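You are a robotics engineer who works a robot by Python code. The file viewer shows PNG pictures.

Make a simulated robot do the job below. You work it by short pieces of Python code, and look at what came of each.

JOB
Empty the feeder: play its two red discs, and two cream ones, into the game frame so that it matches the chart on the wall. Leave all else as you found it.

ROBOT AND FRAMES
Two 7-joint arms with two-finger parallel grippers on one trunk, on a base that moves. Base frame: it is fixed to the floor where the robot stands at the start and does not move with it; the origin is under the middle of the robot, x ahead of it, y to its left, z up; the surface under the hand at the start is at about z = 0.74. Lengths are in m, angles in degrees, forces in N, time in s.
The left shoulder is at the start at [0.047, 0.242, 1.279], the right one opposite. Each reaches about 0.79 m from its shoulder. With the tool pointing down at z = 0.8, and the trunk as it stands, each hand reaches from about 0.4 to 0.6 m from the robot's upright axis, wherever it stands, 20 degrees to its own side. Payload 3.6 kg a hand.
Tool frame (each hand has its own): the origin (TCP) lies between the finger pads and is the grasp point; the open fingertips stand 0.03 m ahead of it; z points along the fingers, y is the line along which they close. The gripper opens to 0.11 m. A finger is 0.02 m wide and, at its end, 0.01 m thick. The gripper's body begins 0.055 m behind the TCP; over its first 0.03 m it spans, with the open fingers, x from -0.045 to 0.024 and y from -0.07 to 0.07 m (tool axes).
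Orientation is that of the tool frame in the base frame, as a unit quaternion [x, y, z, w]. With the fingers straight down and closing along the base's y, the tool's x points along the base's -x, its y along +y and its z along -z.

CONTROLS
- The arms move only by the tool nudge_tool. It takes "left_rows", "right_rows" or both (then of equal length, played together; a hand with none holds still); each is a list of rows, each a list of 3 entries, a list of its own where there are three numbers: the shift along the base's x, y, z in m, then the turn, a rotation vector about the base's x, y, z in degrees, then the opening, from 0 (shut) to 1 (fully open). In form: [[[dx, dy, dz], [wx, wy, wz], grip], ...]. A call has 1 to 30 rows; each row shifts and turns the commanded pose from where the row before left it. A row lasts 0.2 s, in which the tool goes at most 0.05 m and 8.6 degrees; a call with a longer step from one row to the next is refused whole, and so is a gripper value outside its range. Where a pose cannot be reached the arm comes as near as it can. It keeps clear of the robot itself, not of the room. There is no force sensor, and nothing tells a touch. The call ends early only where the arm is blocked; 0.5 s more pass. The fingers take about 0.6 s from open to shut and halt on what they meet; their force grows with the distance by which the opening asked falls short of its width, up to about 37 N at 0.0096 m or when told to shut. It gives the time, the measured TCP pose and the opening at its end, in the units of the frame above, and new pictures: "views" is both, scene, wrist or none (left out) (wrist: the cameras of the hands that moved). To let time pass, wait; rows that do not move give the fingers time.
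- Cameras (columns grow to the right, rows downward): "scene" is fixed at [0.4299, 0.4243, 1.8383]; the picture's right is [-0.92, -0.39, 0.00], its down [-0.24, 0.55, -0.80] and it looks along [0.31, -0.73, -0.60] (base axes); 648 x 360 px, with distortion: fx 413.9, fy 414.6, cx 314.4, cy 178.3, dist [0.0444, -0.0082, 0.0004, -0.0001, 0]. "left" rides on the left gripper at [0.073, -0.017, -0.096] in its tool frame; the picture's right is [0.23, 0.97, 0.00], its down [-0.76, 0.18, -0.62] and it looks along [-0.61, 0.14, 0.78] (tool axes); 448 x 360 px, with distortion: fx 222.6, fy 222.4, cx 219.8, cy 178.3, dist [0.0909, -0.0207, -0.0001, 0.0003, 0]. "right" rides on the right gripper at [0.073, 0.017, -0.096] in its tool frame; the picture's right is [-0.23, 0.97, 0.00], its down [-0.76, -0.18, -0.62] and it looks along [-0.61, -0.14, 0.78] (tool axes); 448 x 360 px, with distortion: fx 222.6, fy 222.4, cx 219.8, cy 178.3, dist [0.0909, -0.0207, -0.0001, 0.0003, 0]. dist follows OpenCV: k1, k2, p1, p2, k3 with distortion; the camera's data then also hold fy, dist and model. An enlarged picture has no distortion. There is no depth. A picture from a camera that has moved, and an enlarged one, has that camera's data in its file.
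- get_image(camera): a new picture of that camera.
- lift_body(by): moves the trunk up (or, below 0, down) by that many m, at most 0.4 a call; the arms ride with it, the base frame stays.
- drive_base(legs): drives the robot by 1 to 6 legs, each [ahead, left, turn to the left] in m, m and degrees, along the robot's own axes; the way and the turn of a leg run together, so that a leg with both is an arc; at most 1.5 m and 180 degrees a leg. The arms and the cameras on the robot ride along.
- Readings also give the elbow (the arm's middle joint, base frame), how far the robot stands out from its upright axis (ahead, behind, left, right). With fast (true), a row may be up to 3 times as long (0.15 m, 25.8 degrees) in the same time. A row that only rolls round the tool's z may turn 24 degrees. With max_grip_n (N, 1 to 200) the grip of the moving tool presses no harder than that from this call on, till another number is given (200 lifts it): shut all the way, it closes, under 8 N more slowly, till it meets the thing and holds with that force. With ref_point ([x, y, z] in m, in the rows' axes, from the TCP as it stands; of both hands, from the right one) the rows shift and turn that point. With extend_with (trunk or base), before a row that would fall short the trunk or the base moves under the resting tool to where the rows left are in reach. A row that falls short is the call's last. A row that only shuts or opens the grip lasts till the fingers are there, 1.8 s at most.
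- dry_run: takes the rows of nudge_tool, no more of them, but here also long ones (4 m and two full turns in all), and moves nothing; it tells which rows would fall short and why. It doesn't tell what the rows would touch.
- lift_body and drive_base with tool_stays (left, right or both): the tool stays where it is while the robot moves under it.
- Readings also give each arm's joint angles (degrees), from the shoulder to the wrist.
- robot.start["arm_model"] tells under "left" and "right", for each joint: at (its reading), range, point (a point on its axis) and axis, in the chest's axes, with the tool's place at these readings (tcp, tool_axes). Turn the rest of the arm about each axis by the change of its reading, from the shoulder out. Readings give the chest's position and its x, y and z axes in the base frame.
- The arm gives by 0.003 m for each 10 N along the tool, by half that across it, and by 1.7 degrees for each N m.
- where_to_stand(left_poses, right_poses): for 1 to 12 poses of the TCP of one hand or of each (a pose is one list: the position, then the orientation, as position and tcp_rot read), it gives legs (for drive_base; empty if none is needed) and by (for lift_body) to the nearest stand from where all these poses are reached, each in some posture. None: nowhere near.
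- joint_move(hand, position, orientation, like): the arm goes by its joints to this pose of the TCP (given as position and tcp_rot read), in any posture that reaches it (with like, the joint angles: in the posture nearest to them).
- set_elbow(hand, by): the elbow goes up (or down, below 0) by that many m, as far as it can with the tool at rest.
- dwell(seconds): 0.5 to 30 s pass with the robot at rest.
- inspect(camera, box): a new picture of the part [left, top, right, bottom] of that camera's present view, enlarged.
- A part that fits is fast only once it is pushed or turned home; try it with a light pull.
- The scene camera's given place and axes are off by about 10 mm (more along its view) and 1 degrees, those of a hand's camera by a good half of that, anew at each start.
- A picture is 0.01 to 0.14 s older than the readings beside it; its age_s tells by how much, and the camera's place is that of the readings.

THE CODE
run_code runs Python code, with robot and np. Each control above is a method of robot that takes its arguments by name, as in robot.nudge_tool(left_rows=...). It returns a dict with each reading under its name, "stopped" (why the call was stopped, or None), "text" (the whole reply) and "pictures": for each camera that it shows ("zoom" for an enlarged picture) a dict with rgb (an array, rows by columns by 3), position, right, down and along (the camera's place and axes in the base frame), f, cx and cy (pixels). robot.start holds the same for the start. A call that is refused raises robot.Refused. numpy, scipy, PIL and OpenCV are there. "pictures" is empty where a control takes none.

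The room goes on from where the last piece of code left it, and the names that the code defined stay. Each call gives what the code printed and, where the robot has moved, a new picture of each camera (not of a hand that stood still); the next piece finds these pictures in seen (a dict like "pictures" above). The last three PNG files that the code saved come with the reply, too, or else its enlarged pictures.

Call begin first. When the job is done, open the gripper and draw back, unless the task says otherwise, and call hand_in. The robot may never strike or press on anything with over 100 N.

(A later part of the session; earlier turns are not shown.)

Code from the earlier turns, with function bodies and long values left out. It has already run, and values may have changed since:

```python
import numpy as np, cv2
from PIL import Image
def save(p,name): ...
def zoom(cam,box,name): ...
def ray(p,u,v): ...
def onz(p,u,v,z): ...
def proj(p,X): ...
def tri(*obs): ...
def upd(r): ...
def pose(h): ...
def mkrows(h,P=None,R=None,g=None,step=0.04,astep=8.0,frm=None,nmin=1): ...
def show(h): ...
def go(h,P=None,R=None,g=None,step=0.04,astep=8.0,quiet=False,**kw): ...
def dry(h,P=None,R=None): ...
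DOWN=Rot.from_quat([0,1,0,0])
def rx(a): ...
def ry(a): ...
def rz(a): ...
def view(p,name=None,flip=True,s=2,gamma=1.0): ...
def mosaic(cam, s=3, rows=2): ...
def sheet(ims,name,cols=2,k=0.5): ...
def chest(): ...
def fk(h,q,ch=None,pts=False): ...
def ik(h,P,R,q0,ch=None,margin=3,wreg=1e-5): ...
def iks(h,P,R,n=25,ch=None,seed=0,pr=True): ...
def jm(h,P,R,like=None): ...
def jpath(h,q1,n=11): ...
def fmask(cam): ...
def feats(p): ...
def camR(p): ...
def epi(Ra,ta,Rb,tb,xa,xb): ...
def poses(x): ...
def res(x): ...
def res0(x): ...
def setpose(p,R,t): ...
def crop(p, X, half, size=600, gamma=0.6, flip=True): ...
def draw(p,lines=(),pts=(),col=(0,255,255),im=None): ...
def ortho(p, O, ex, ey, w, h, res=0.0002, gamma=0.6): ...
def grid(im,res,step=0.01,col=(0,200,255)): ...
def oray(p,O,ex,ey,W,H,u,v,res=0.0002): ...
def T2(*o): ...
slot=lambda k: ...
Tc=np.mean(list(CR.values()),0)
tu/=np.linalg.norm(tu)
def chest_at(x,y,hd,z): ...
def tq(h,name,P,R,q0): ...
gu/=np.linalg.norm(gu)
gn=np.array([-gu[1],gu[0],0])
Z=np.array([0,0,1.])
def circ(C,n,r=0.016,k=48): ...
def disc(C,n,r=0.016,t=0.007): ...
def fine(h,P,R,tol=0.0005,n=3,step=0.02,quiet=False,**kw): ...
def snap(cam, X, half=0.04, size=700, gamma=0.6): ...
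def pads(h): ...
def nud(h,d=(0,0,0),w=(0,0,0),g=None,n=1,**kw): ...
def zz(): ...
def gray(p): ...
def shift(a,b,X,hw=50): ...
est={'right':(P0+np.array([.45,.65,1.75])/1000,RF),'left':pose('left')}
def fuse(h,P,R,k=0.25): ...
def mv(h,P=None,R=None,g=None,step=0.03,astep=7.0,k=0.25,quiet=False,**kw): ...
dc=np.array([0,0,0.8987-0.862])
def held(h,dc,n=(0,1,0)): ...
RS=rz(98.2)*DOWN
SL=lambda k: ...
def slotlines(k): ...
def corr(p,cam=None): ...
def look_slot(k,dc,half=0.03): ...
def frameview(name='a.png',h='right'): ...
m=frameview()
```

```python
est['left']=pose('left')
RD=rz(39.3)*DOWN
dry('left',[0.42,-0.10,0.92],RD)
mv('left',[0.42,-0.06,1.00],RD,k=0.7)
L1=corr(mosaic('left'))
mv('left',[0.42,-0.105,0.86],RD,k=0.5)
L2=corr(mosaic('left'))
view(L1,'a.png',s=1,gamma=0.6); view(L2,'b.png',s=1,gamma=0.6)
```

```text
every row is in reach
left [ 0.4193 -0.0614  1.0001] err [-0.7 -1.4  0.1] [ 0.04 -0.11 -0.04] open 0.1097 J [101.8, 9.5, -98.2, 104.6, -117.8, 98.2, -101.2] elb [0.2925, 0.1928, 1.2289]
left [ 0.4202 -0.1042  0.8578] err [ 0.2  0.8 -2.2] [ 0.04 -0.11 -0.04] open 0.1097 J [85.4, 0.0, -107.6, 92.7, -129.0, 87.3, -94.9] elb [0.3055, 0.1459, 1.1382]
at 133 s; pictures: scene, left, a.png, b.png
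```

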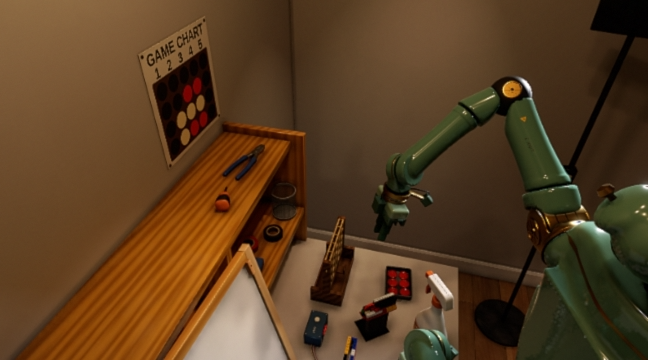

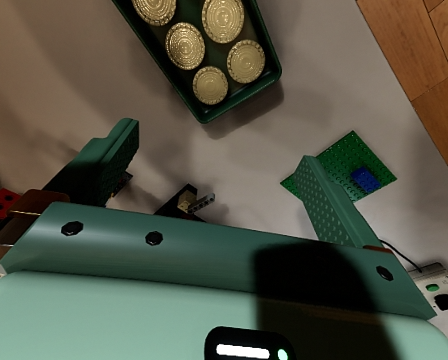

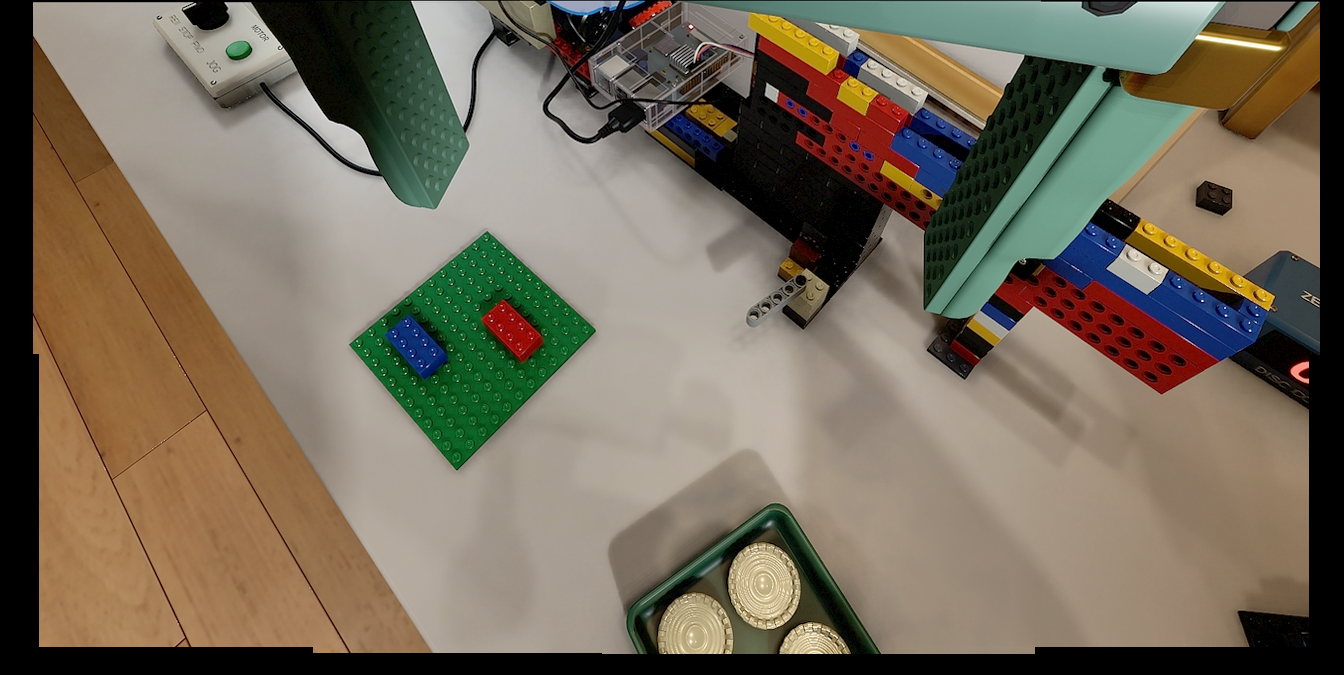

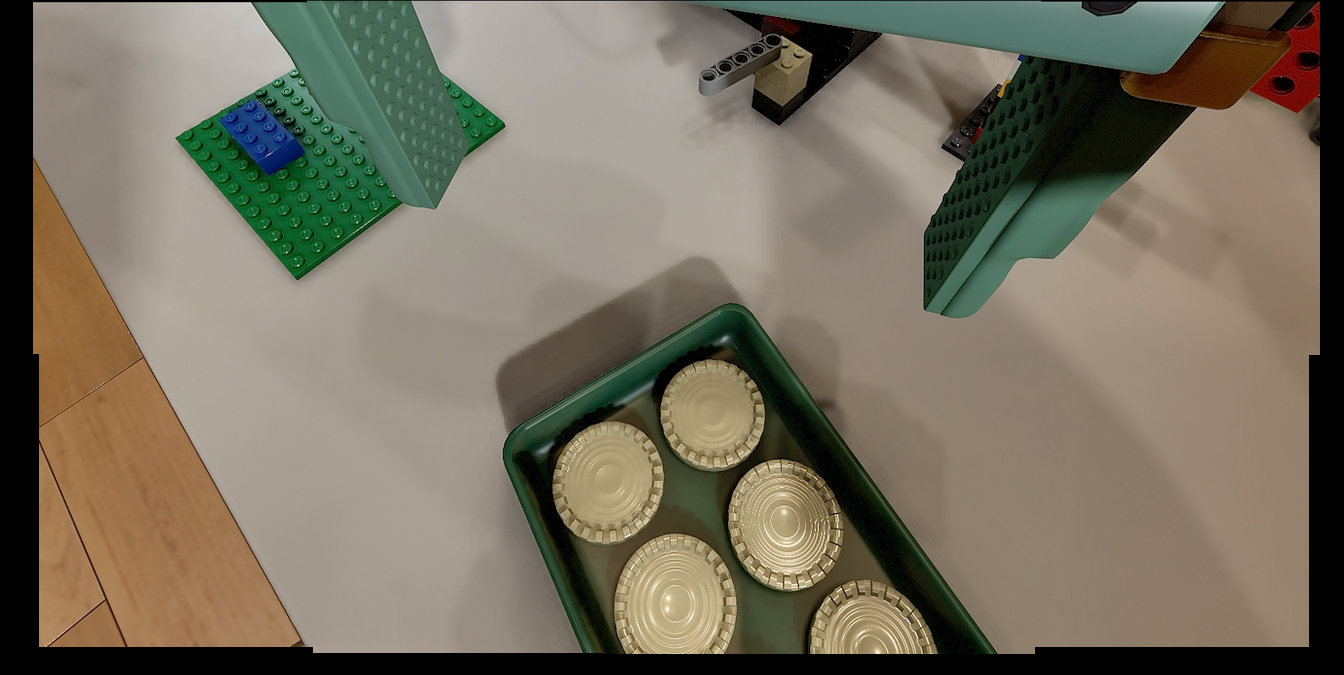

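```python
mv('left',[0.385,-0.135,0.83],RD,g=0.0,k=0.4)
L3=corr(mosaic('left')); view(L3,'b.png',s=1,gamma=0.6)
tu=rz(-1.3).apply(tu); tv=np.array([-tu[1],tu[0],0])
ims=[grid(ortho(p,[Tc[0],Tc[1],z],tu,tv,0.14,0.10,res=0.0002,gamma=0.45),0.0002,0.01) for z in (0.7487,0.742,0.760) for p in (L2,L3)]
sheet(ims,'a.png',2,1)
T=lambda p,a:p['tcp']+p['rot'].apply(a)
Image.fromarray(grid(ortho(L3,T(L3,[.009,0,.015]),L3['rot'].apply([0,-1,0]),L3['rot'].apply([0,0,-1]),0.05,0.05,res=0.0001),0.0001,0.005)).save('c.png')
```

```text
left [ 0.3845 -0.1353  0.8291] err [-0.5 -0.3 -0.9] [ 0.22  0.08 -0.15] open 0.0 J [81.3, -3.4, -110.7, 94.7, -133.5, 86.3, -87.1] elb [0.3068, 0.1266, 1.115]
at 134 s; pictures: scene, left, b.png, a.png, c.png
```

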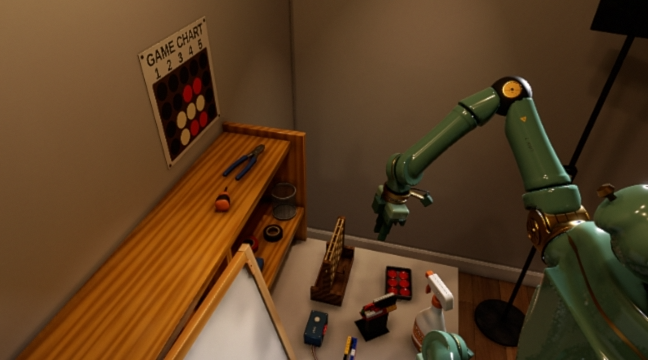

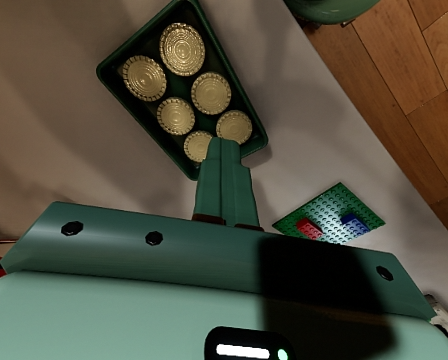

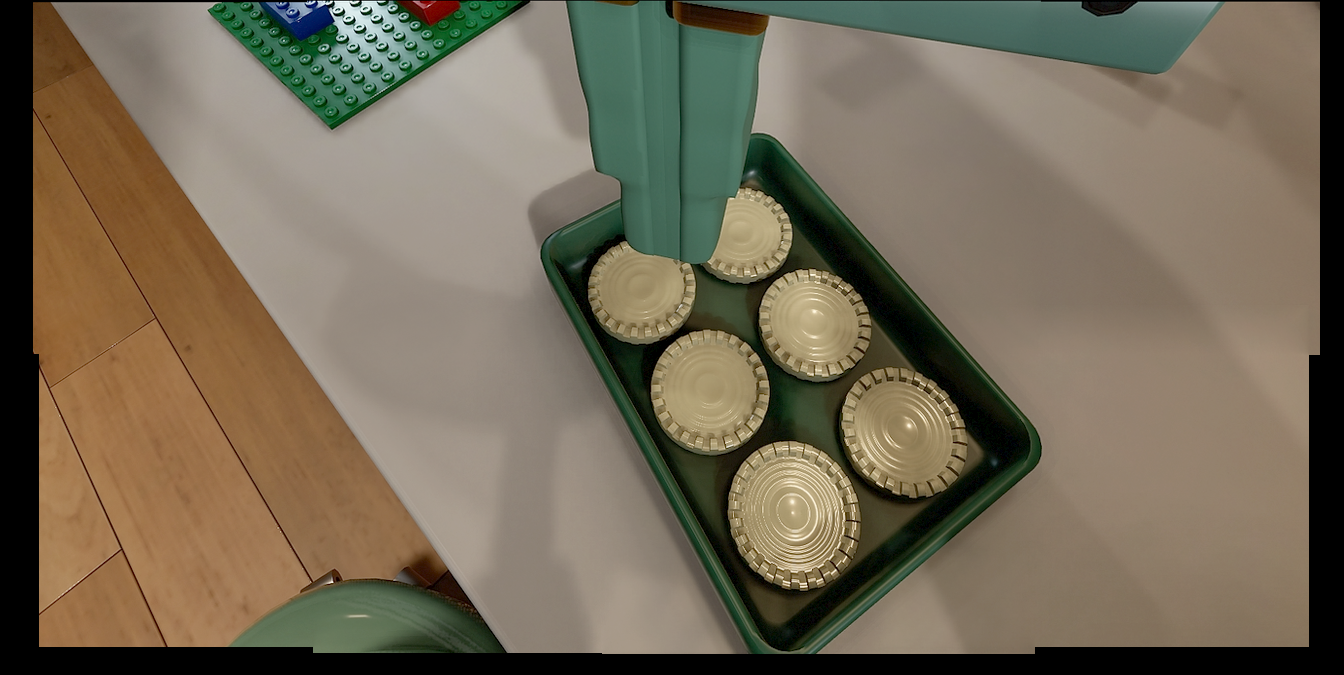

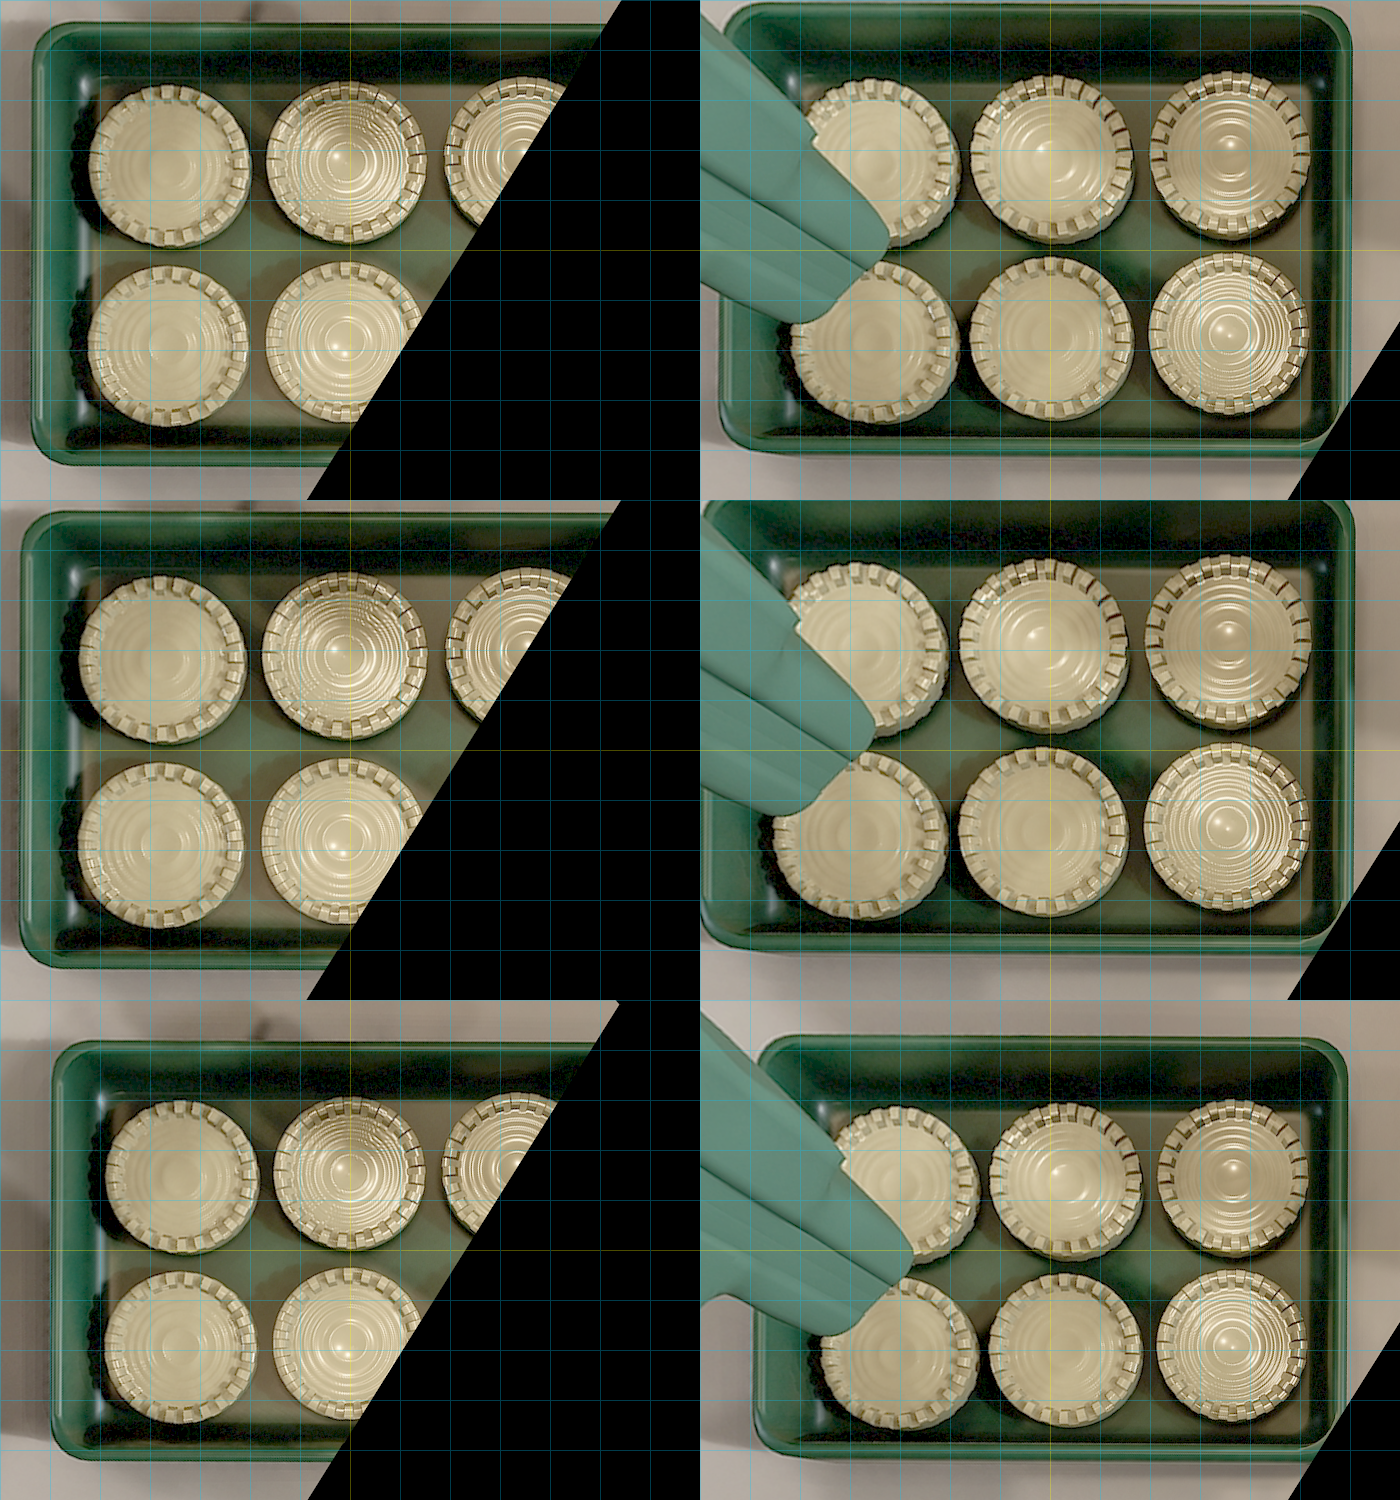

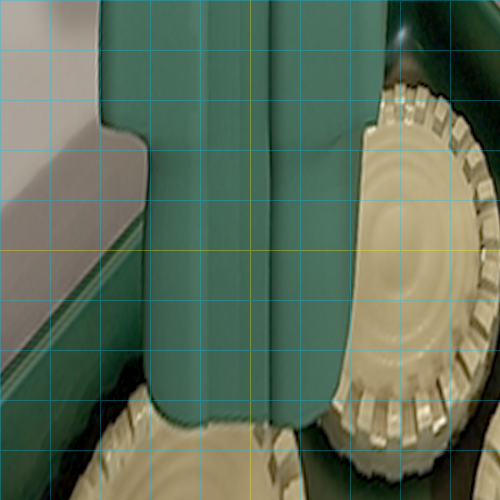

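```python
TO=np.array([Tc[0],Tc[1],0.7487])
def tw(u,v,z=0.7487): X=TO+u/1000*tu+v/1000*tv; X[2]=z; return X
def find_discs(p,n=6):
    im=ortho(p,TO,tu,tv,0.16,0.12,res=0.0002,gamma=0.5); a=im.astype(float)
    mk=((a[...,0]>120)&(a[...,0]>a[...,1]*0.98)&((a[...,0]-a[...,2])>0.13*a[...,0])&(a[...,1]>0.86*a[...,0])).astype('uint8')
    mk=cv2.morphologyEx(mk,cv2.MORPH_CLOSE,np.ones((5,5)))
    yy,xx=np.mgrid[-92:93,-92:93]; rr=np.hypot(xx,yy); K=((rr<80)&(rr>60))*1.0-((rr>=82)&(rr<90))*0.7; 
    S=cv2.filter2D(mk.astype('float32'),-1,K.astype('float32'))/K[K>0].sum(); out=[]
    for i in range(n):
        y,x=np.unravel_index(S.argmax(),S.shape); out.append(((x-400)*.2,(300-y)*.2,float(S[y,x]))); cv2.circle(S,(int(x),int(y)),140,-1,-1)
    o=grid(im,0.0002,0.01)
    for u,v,sc in out: cv2.circle(o,(int(u*5+400),int(300-v*5)),80,(255,0,0),1)
    return out,o
def tray_look(n=6,P=(0.385,-0.150,0.835)):
    mv('left',P,RD,quiet=True); m=corr(mosaic('left')); out,o=find_discs(m,n); print([tuple(round(float(x),1) for x in a) for a in sorted(out)])
    sheet([o,grid(ortho(m,[TO[0],TO[1],0.760],tu,tv,0.16,0.12,gamma=0.5),0.0002,0.01)],'a.png',2,1); return m
def drag(a,b,zt=0.7775):
    mv('left',tw(*a,0.80),RD,quiet=True)
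    mv('left',tw(*a,0.785),step=0.008,quiet=True)
    mv('left',tw(*a,zt),step=0.002,k=0)
    mv('left',tw(*b,zt),step=0.0015,k=0)
    mv('left',tw(*b,0.80),step=0.006,k=0,quiet=True)
drag((0,18),(5.5,22))
L4=tray_look()
```

```text
left [ 0.413  -0.1601  0.7797] err [0.  0.7 2.2] [-0.1   0.1  -0.08] open 0.0 J [73.9, -10.4, -111.6, 77.5, -133.5, 82.3, -93.5] elb [0.3035, 0.0817, 1.0822]
left [ 0.417  -0.1666  0.7798] err [0.6 0.1 2.3] [0.15 0.07 0.03] open 0.0 J [73.7, -11.7, -111.5, 75.7, -133.1, 82.3, -94.1] elb [0.3034, 0.0763, 1.0787]
[(6.0, -15.0, 1.0), (6.4, 21.0, 0.9), (41.0, -57.8, 0.7), (41.6, -14.0, 1.0), (41.8, 22.0, 0.9), (79.8, -7.8, 0.7)]
at 144 s; pictures: scene, left, a.png
```

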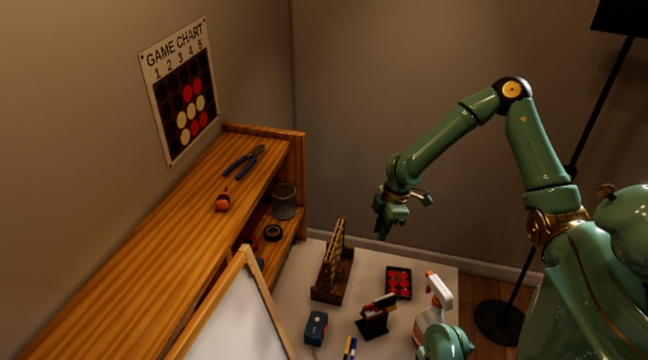

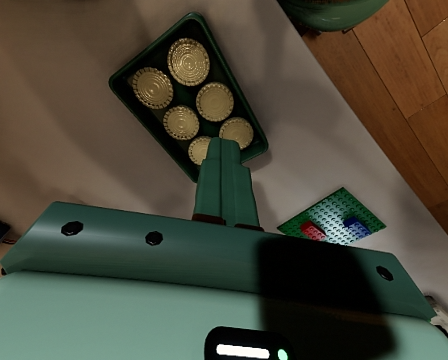

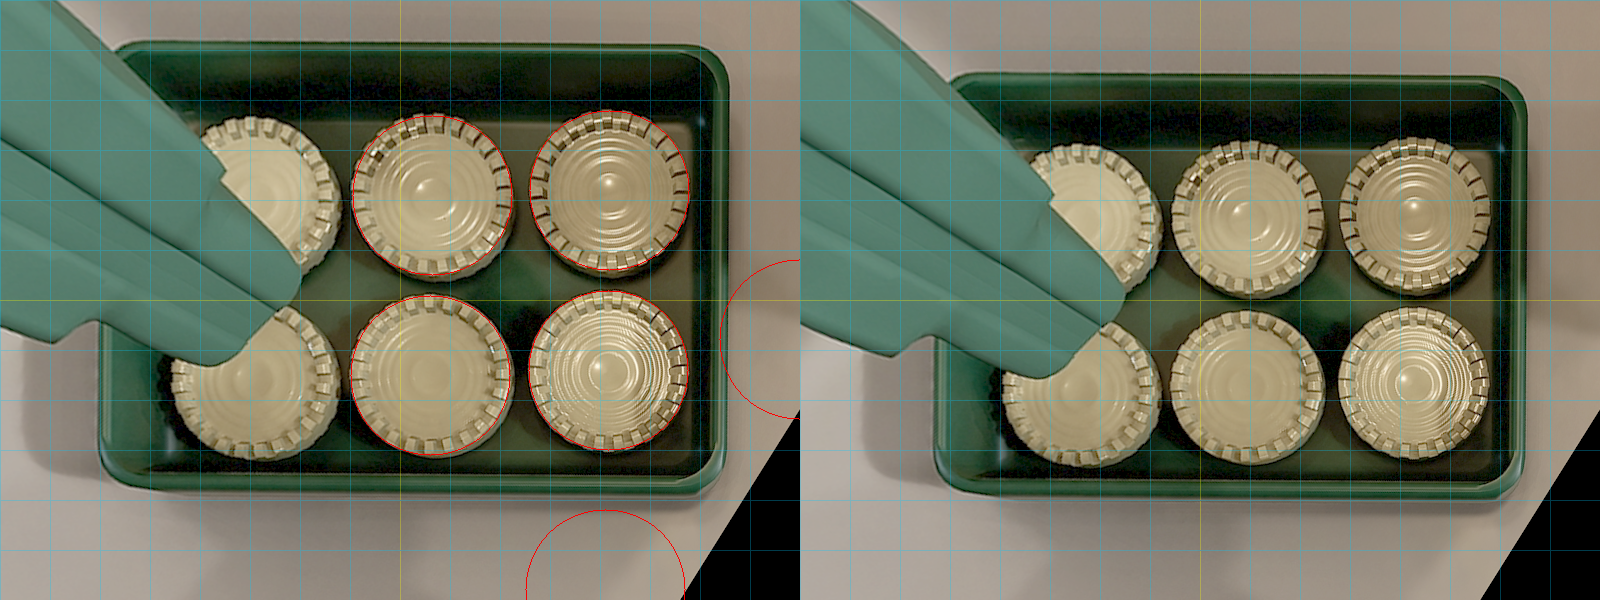

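```python
def tray_look(n=6,P=(0.395,-0.130,0.835),g=0.0):
    mv('left',P,RD,g=g,quiet=True,k=0); m=corr(mosaic('left')); out,o=find_discs(m,n); print([tuple(round(float(x),1) for x in a) for a in sorted(out) if a[2]>.75])
    sheet([o,grid(ortho(m,[TO[0],TO[1],0.760],tu,tv,0.16,0.12,gamma=0.5),0.0002,0.01)],'a.png',2,1); return m
def drag(a,b,zt):
    mv('left',tw(*a,0.80),RD,g=0.0,quiet=True,k=0)
    mv('left',tw(*a,0.784),step=0.008,k=0)
    mv('left',tw(*a,zt),step=0.001,k=0)
    mv('left',tw(*b,zt),step=0.0015,k=0)
    mv('left',tw(*b,0.80),step=0.006,k=0,quiet=True)
drag((5,20),(10.5,24),0.7797)
L4=tray_look()
```

```text
left [ 0.4156 -0.1663  0.784 ] err [ 1.1 -0.3  0. ] [ 0.04 -0.11 -0.15] open 0.0 J [74.2, -11.3, -111.2, 77.4, -133.8, 83.1, -93.3] elb [0.3039, 0.0809, 1.0819]
left [ 0.4149 -0.1664  0.7805] err [ 0.4 -0.4  0.8] [ 0.04 -0.11 -0.15] open 0.0 J [73.8, -11.4, -111.5, 76.7, -133.8, 82.7, -93.4] elb [0.3005, 0.0774, 1.0795]
left [ 0.4179 -0.1703  0.7817] err [0.  1.6 2. ] [ 0.04 -0.11 -0.15] open 0.0 J [73.5, -12.7, -111.4, 74.8, -133.4, 82.7, -94.1] elb [0.3037, 0.0721, 1.0771]
[(-25.0, -12.0, 1.0), (-24.8, 23.8, 1.0), (10.4, -11.4, 1.0), (11.2, 24.6, 0.9), (45.8, -10.6, 0.9), (46.2, 25.4, 1.0)]
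at 153 s; pictures: scene, left, a.png
```

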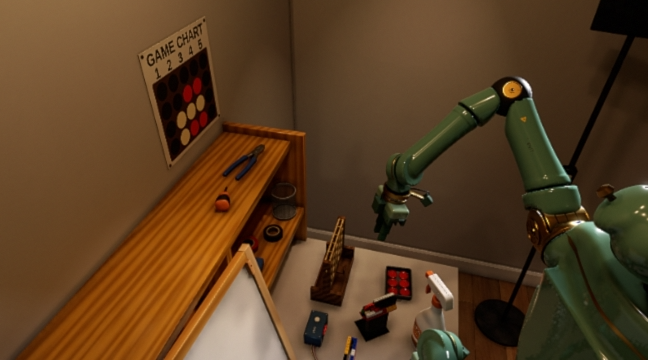

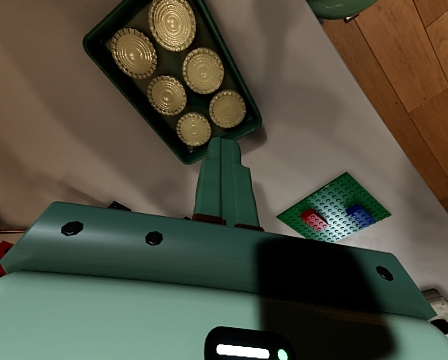

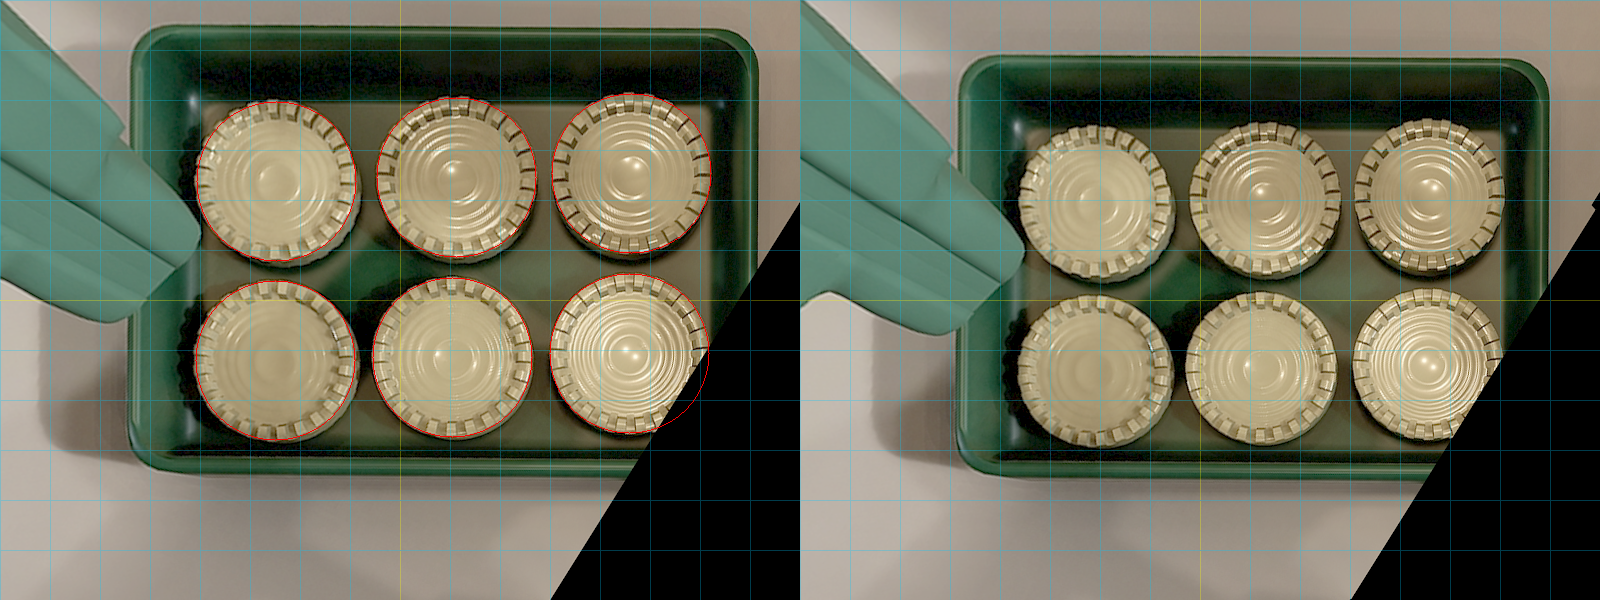

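```python
drag((-24.8,23.8),(-45,17.5),0.7795)
L5=tray_look(P=(0.393,-0.112,0.835))
```

```text
left [ 0.4219 -0.1357  0.7842] err [0.6 1.1 0.2] [ 0.15 -0.07 -0.15] open 0.0 J [76.1, -7.3, -111.9, 79.5, -131.8, 81.1, -94.5] elb [0.299, 0.1021, 1.0887]
left [ 0.422  -0.137   0.7802] err [ 0.7 -0.2  0.7] [ 0.15 -0.07 -0.15] open 0.0 J [75.7, -7.5, -112.2, 78.8, -131.9, 80.7, -94.6] elb [0.2973, 0.0994, 1.0837]
left [ 0.4183 -0.116   0.7802] err [1.2 0.  0.7] [ 0.15 -0.07 -0.15] open 0.0 J [75.9, -3.6, -111.6, 82.3, -133.2, 81.0, -95.0] elb [0.294, 0.1234, 1.0882]
[(-43.2, 19.6, 1.0), (-38.8, -15.0, 1.0), (-3.4, -14.0, 1.0), (-2.6, 21.8, 1.0), (32.2, 23.0, 1.0)]
at 165 s; pictures: scene, left, a.png
```

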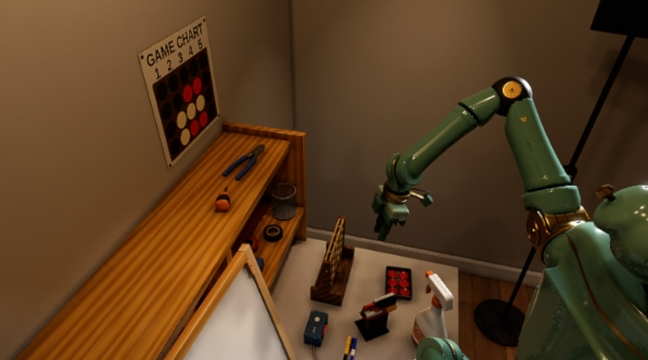

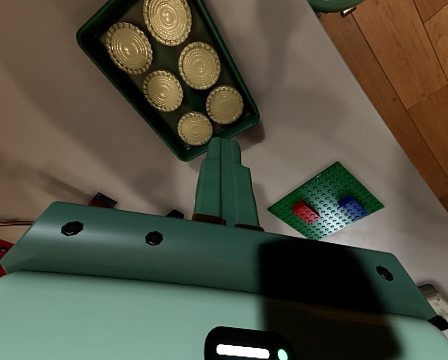

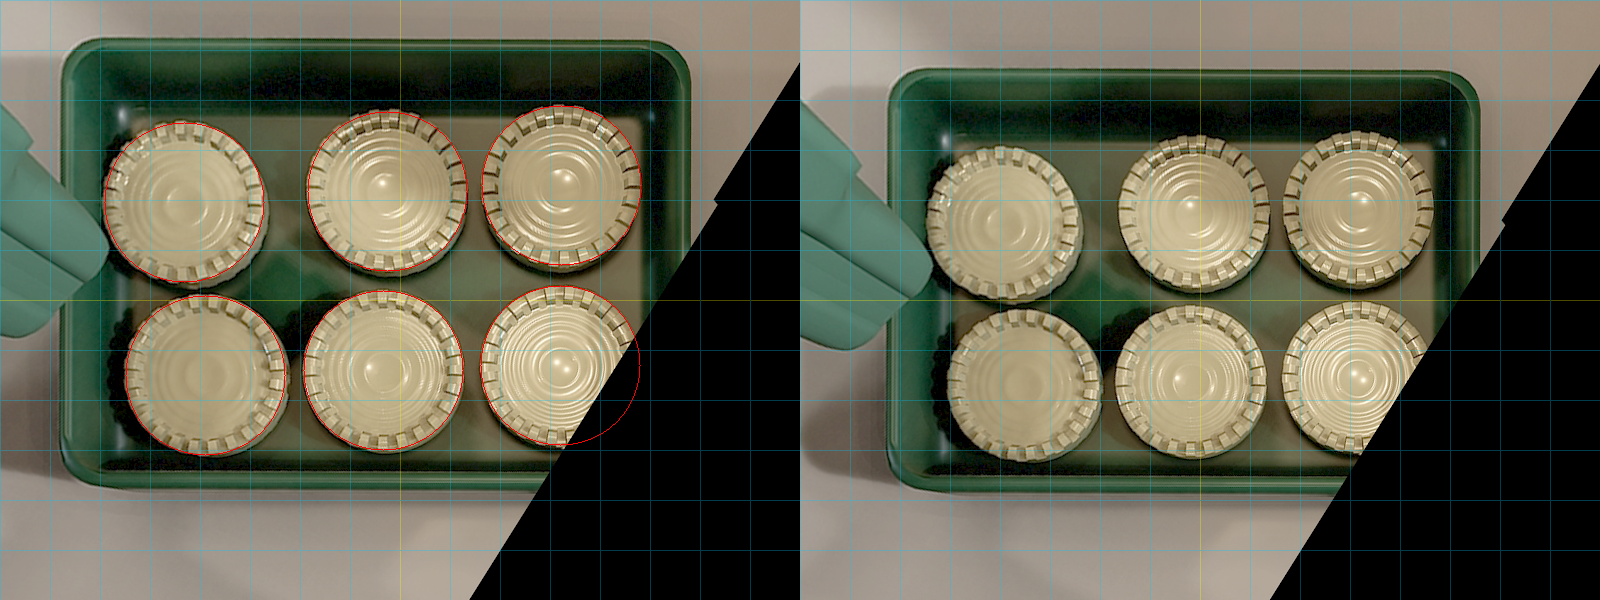

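```python
drag((-3.5,21.2),(3.5,25.5),0.7806)
L5=tray_look(P=(0.393,-0.120,0.835))
```

```text
left [ 0.4162 -0.157   0.784 ] err [-0.3  0.7  0. ] [ 0.04 -0.11 -0.04] open 0.0 J [75.4, -10.4, -112.2, 78.0, -132.1, 81.7, -93.0] elb [0.3007, 0.084, 1.0876]
left [ 0.4167 -0.1579  0.7798] err [ 0.2 -0.2 -0.8] [ 0.04 -0.11 -0.04] open 0.0 J [75.1, -10.5, -112.4, 77.4, -132.2, 81.3, -93.1] elb [0.301, 0.0828, 1.0835]
left [ 0.4203 -0.1647  0.7806] err [0.2 0.4 0. ] [ 0.04 -0.11 -0.04] open 0.0 J [73.9, -11.6, -111.3, 75.5, -133.1, 82.4, -94.4] elb [0.3027, 0.0761, 1.08]
[(-41.2, 19.4, 0.8), (-37.2, -14.8, 1.0), (-1.8, -14.0, 1.0), (0.6, 22.2, 0.9), (33.4, -13.0, 1.0), (33.4, 23.0, 0.9)]
at 175 s; pictures: scene, left, a.png
```

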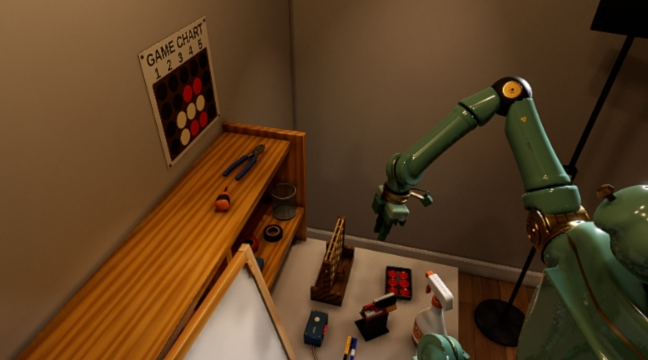

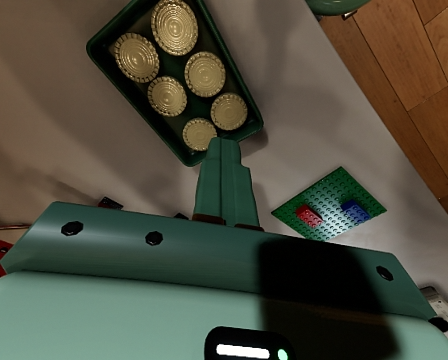

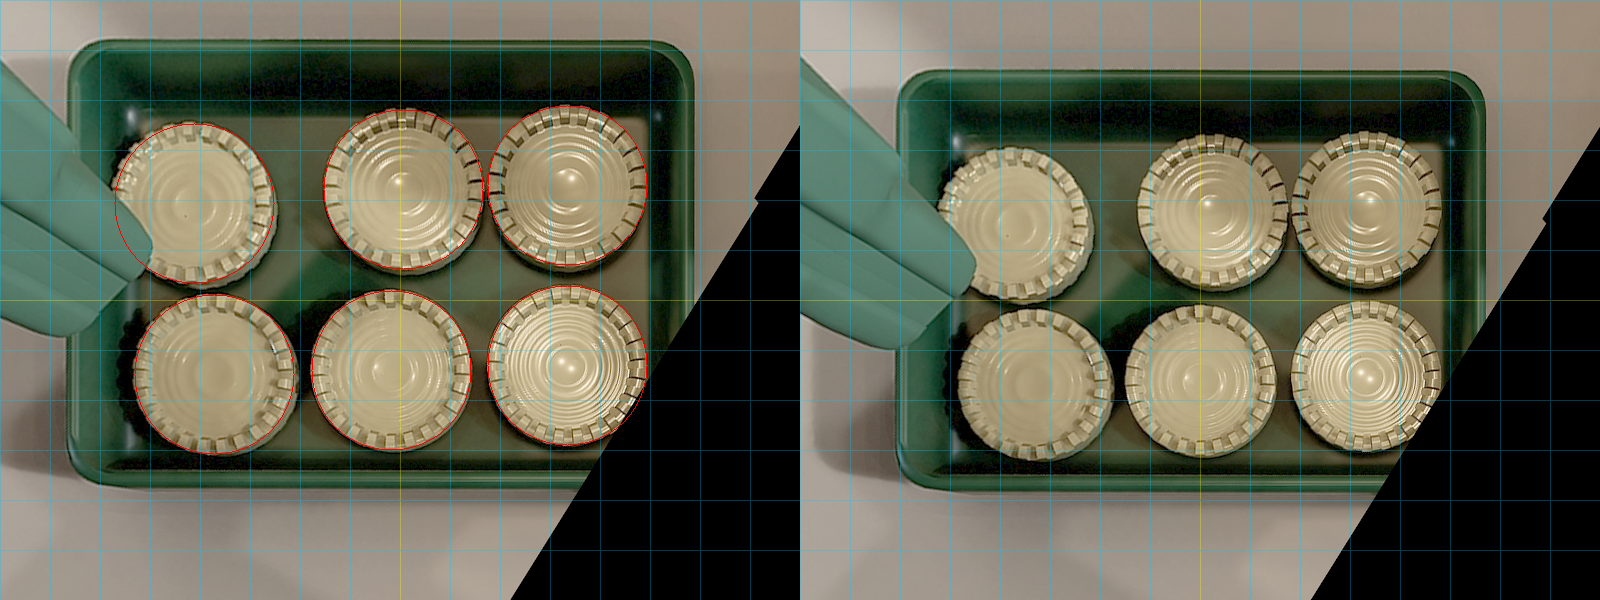

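```python
drag((-1,21.5),(5.5,26),0.7802)
L5=tray_look(P=(0.393,-0.120,0.835))
```

```text
left [ 0.4174 -0.1604  0.7841] err [ 0.8 -0.2  0.1] [ 0.04 -0.11 -0.04] open 0.0 J [74.4, -10.6, -111.3, 77.4, -133.5, 82.7, -93.8] elb [0.2999, 0.0812, 1.0839]
left [ 0.4174 -0.1598  0.7808] err [0.8 0.4 0.6] [ 0.04 -0.11 -0.04] open 0.0 J [74.0, -10.7, -111.5, 76.8, -133.5, 82.4, -93.9] elb [0.2984, 0.0832, 1.0821]
left [ 0.4205 -0.1662  0.7813] err [0.1 0.9 1.1] [ 0.04 -0.11 -0.04] open 0.0 J [73.7, -12.1, -111.4, 74.9, -133.0, 82.4, -94.6] elb [0.3043, 0.0719, 1.0803]
[(-38.0, 23.4, 1.0), (-33.6, -11.0, 1.0), (1.8, -10.2, 1.0), (5.4, 26.4, 0.9), (37.2, -9.2, 0.9), (37.6, 26.8, 0.9)]
at 185 s; pictures: scene, a.png
```

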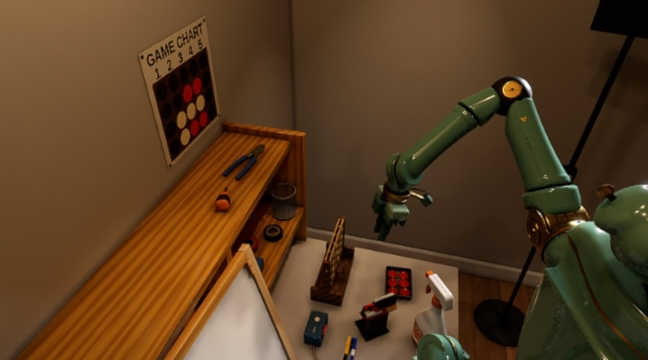

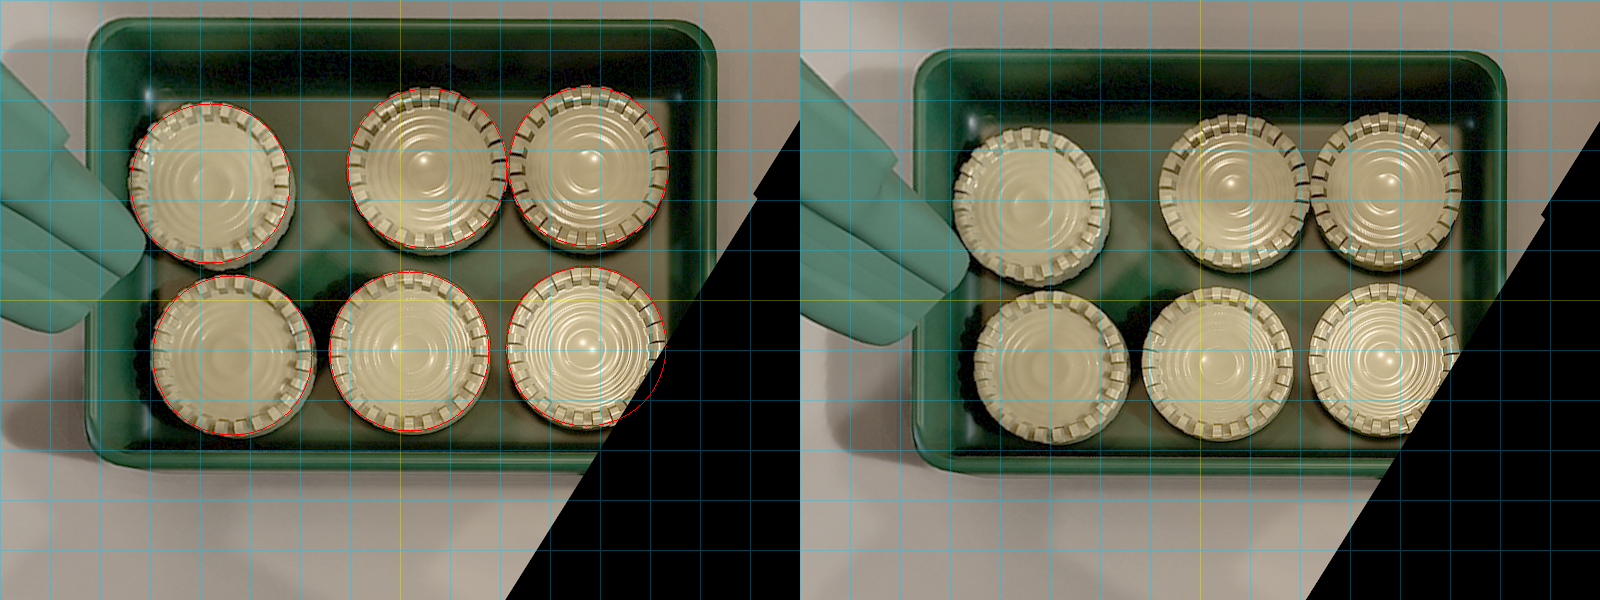

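```python
DS={'A':(-38.0,23.4),'D':(-33.6,-11.0),'E':(1.8,-10.2),'B':(5.4,26.4),'F':(37.2,-9.2),'C':(37.6,26.8)}
def rect_dist(c,th,p,hw=10,ht=5):
    # th: direction of the closing axis in tray degrees
    a=np.array([np.cos(np.radians(th)),np.sin(np.radians(th))]); b=np.array([-a[1],a[0]]); d=np.array(p)-c
    return np.hypot(max(abs(d@a)-ht,0),max(abs(d@b)-hw,0))-16
for th in range(-10,100,10):
    best=max(((min(rect_dist(np.array([u,v]),th,p) for p in DS.values()),u,v) for u in np.arange(-22,-8,.5) for v in np.arange(0,20,.5)))
    print(th,np.round(best,1))
```

```text
-10 [  1.  -17.5  12.5]
0 [  1.1 -16.   11.5]
10 [  0.9 -14.5  13. ]
20 [  0.9 -13.   13. ]
30 [  0.8 -12.5  12.5]
40 [  0.6 -12.   13. ]
50 [  0.3 -12.5  13.5]
60 [  0.2 -14.   12.5]
70 [  0.1 -14.5  11.5]
80 [ -0.3 -14.5  10.5]
90 [ -0.2 -15.    9.5]
at 185 s; pictures: none, as the robot has not moved
```

```python
TIP=0.032
dg=np.array([1,1])/np.sqrt(2); lt=np.array([-1,1])/np.sqrt(2)
def dl(O,d,l): return np.array(O)+d*dg+l*lt
print(RD.apply([0,-1,0])@tu,RD.apply([0,-1,0])@tv)
RT=RD*ry(20); w=0.085
def corner_at(uv,z,R=RT,w=w,x=-0.01): return tw(*uv,z)-R.apply([x,-(w/2+0.005),TIP])
O=DS['D']
dry('left',corner_at(dl(O,27,7),0.7442),RT)
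mv('left',corner_at(dl(O,27,7),0.80),RT,g=w/0.11,k=0.1)
mv('left',corner_at(dl(O,27,7),0.756),step=0.01,k=0.1)
c=snap('left',tw(*dl(O,27,0)),0.045); sheet([c['rgb'],draw(c,[circ(tw(*p),Z) for p in DS.values()]+pads('left'))],'a.png',2,1)
```

```text
0.7054081255259944 0.7088013659988976
every row is in reach
left [ 0.3821 -0.1025  0.8338] err [1.  0.7 0.3] [ 0.37 -0.18  0.04] open 0.0854 J [77.0, 6.1, -102.9, 89.0, -115.2, 85.7, -108.4] elb [0.2806, 0.1705, 1.0969]
left [ 0.3815 -0.1031  0.7894] err [ 0.4  0.1 -0.1] [ 0.35 -0.16  0.14] open 0.0854 J [72.6, 4.5, -105.2, 82.8, -116.2, 81.9, -110.7] elb [0.2743, 0.1566, 1.0762]
at 189 s; pictures: scene, left, a.png
```

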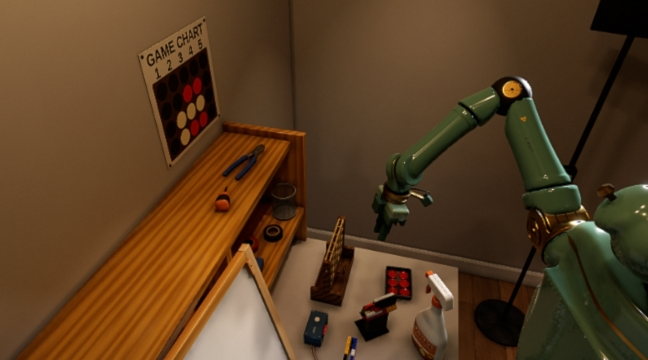

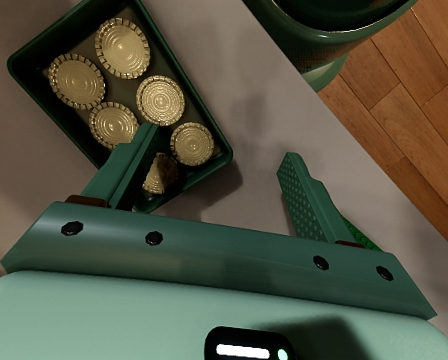

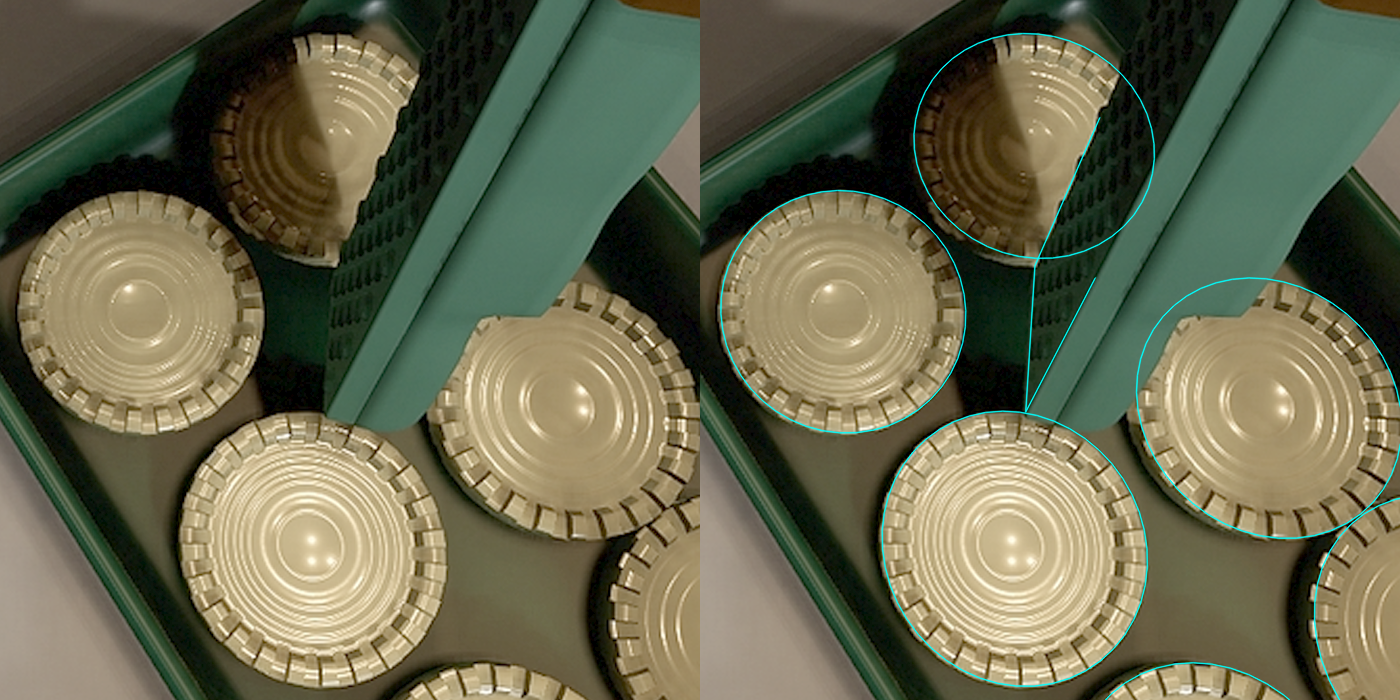

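```python
zz_=0.7445
mv('left',corner_at(dl(O,27,7),zz_),step=0.003,k=0)
mv('left',corner_at(dl(O,33,5),zz_),step=0.003,k=0,quiet=True)
mv('left',corner_at(dl(O,40,4.5),zz_),step=0.002,k=0)
mv('left',corner_at(dl(O,23,7.5),zz_),step=0.004,k=0,quiet=True)
mv('left',corner_at(dl(O,23,13.5),zz_),step=0.002,k=0)
mv('left',corner_at(dl(O,25,9),zz_),step=0.003,k=0,quiet=True)
mv('left',corner_at(dl(O,25,9),0.79),step=0.01,k=0,quiet=True)
L5=tray_look(P=(0.393,-0.120,0.835))
```

```text
left [ 0.3814 -0.1028  0.7795] err [0.3 0.4 1.5] [ 0.32 -0.14  0.13] open 0.0854 J [71.4, 4.0, -105.7, 80.9, -116.3, 80.9, -111.3] elb [0.273, 0.1555, 1.0693]
left [ 0.3866 -0.1142  0.7785] err [-0.8  0.7  0.5] [ 0.32 -0.14  0.13] open 0.0854 J [71.2, 1.6, -105.6, 78.3, -115.8, 81.1, -111.8] elb [0.2774, 0.1447, 1.0634]
left [ 0.3841 -0.0964  0.7775] err [ 0.5 -0.4 -0.5] [ 0.32 -0.14  0.13] open 0.0854 J [71.8, 4.6, -105.9, 80.6, -115.6, 80.7, -112.3] elb [0.2708, 0.1579, 1.0687]
[(-39.2, 29.8, 1.0), (-35.6, -9.4, 1.0), (0.0, -8.6, 1.0), (7.4, 32.6, 0.9), (35.4, -7.6, 1.0), (39.4, 29.0, 0.9)]
at 203 s; pictures: scene, left, a.png
```

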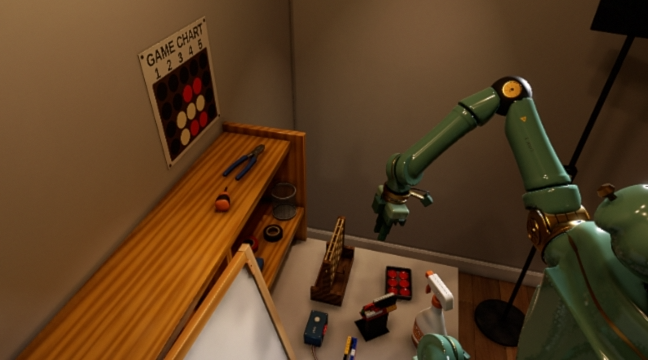

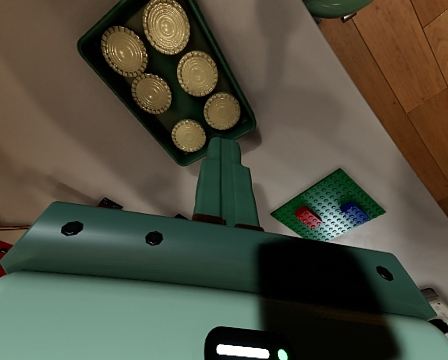

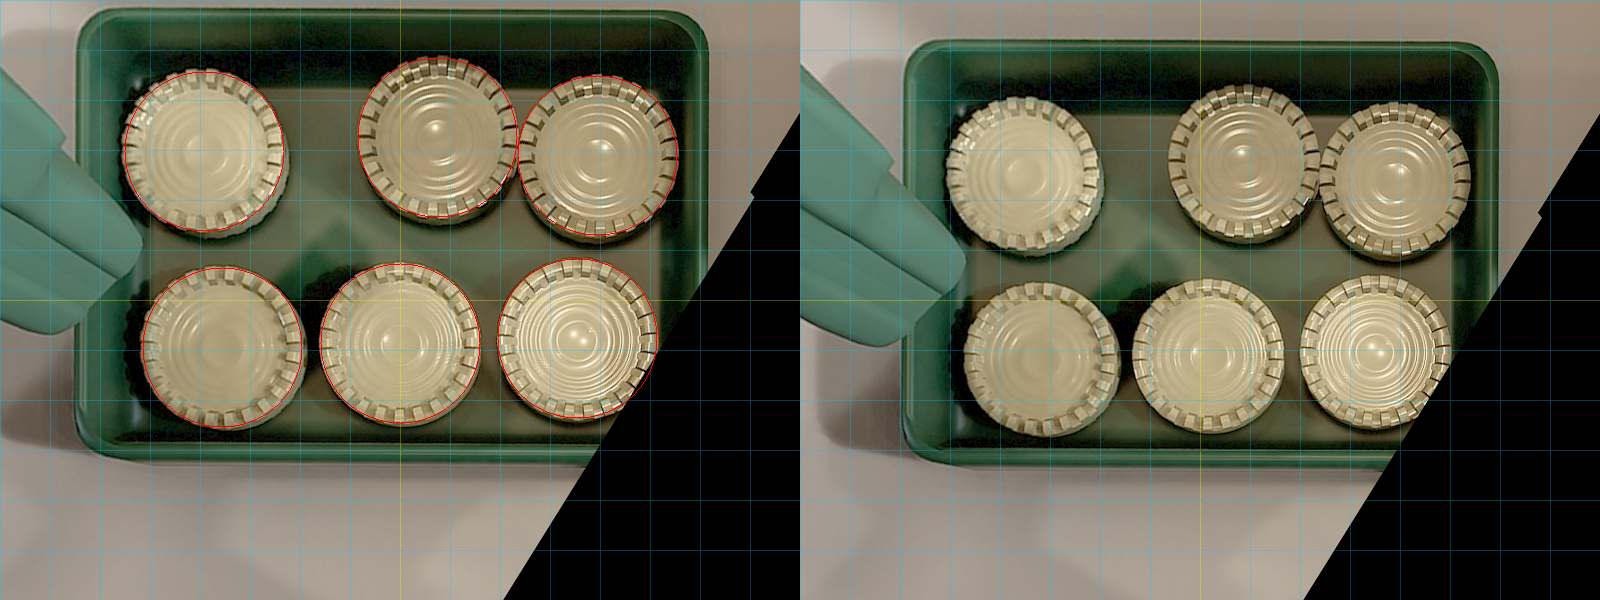

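```python
O=(-35.6,-9.4)
def fin(d,l,z): return corner_at(dl(O,d,l),z,RD,w,0)
mv('left',fin(36,3,0.79),RD,g=w/0.11,k=0.1,quiet=True)
mv('left',fin(36,3,0.754),step=0.01,k=0,quiet=True)
mv('left',fin(36,3,0.7445),step=0.003,k=0)
mv('left',fin(23.5,2.5,0.7445),step=0.003,k=0,quiet=True)
mv('left',fin(24.5,-5.3,0.7445),step=0.002,k=0)
mv('left',fin(26,0,0.7445),step=0.003,k=0,quiet=True)
mv('left',fin(26,0,0.79),step=0.01,k=0,quiet=True)
L5=tray_look(P=(0.393,-0.120,0.835))
```

```text
left [ 0.3838 -0.1122  0.7765] err [-0.5 -0.3 -0. ] [-0.23  0.03  0.06] open 0.0853 J [75.8, -0.9, -114.0, 89.9, -135.9, 80.3, -88.6] elb [0.2906, 0.1346, 1.0854]
left [ 0.3712 -0.1068  0.7779] err [0.6 1.4 1.4] [-0.27  0.14  0.06] open 0.0853 J [76.0, 0.9, -114.9, 93.6, -137.3, 80.3, -86.2] elb [0.2867, 0.1438, 1.0871]
[(-39.4, 29.2, 1.0), (-34.8, -10.6, 1.0), (3.6, -11.8, 1.0), (8.2, 31.4, 0.9), (36.0, -8.8, 0.9), (40.0, 27.8, 0.9)]
at 216 s; pictures: scene, a.png
```

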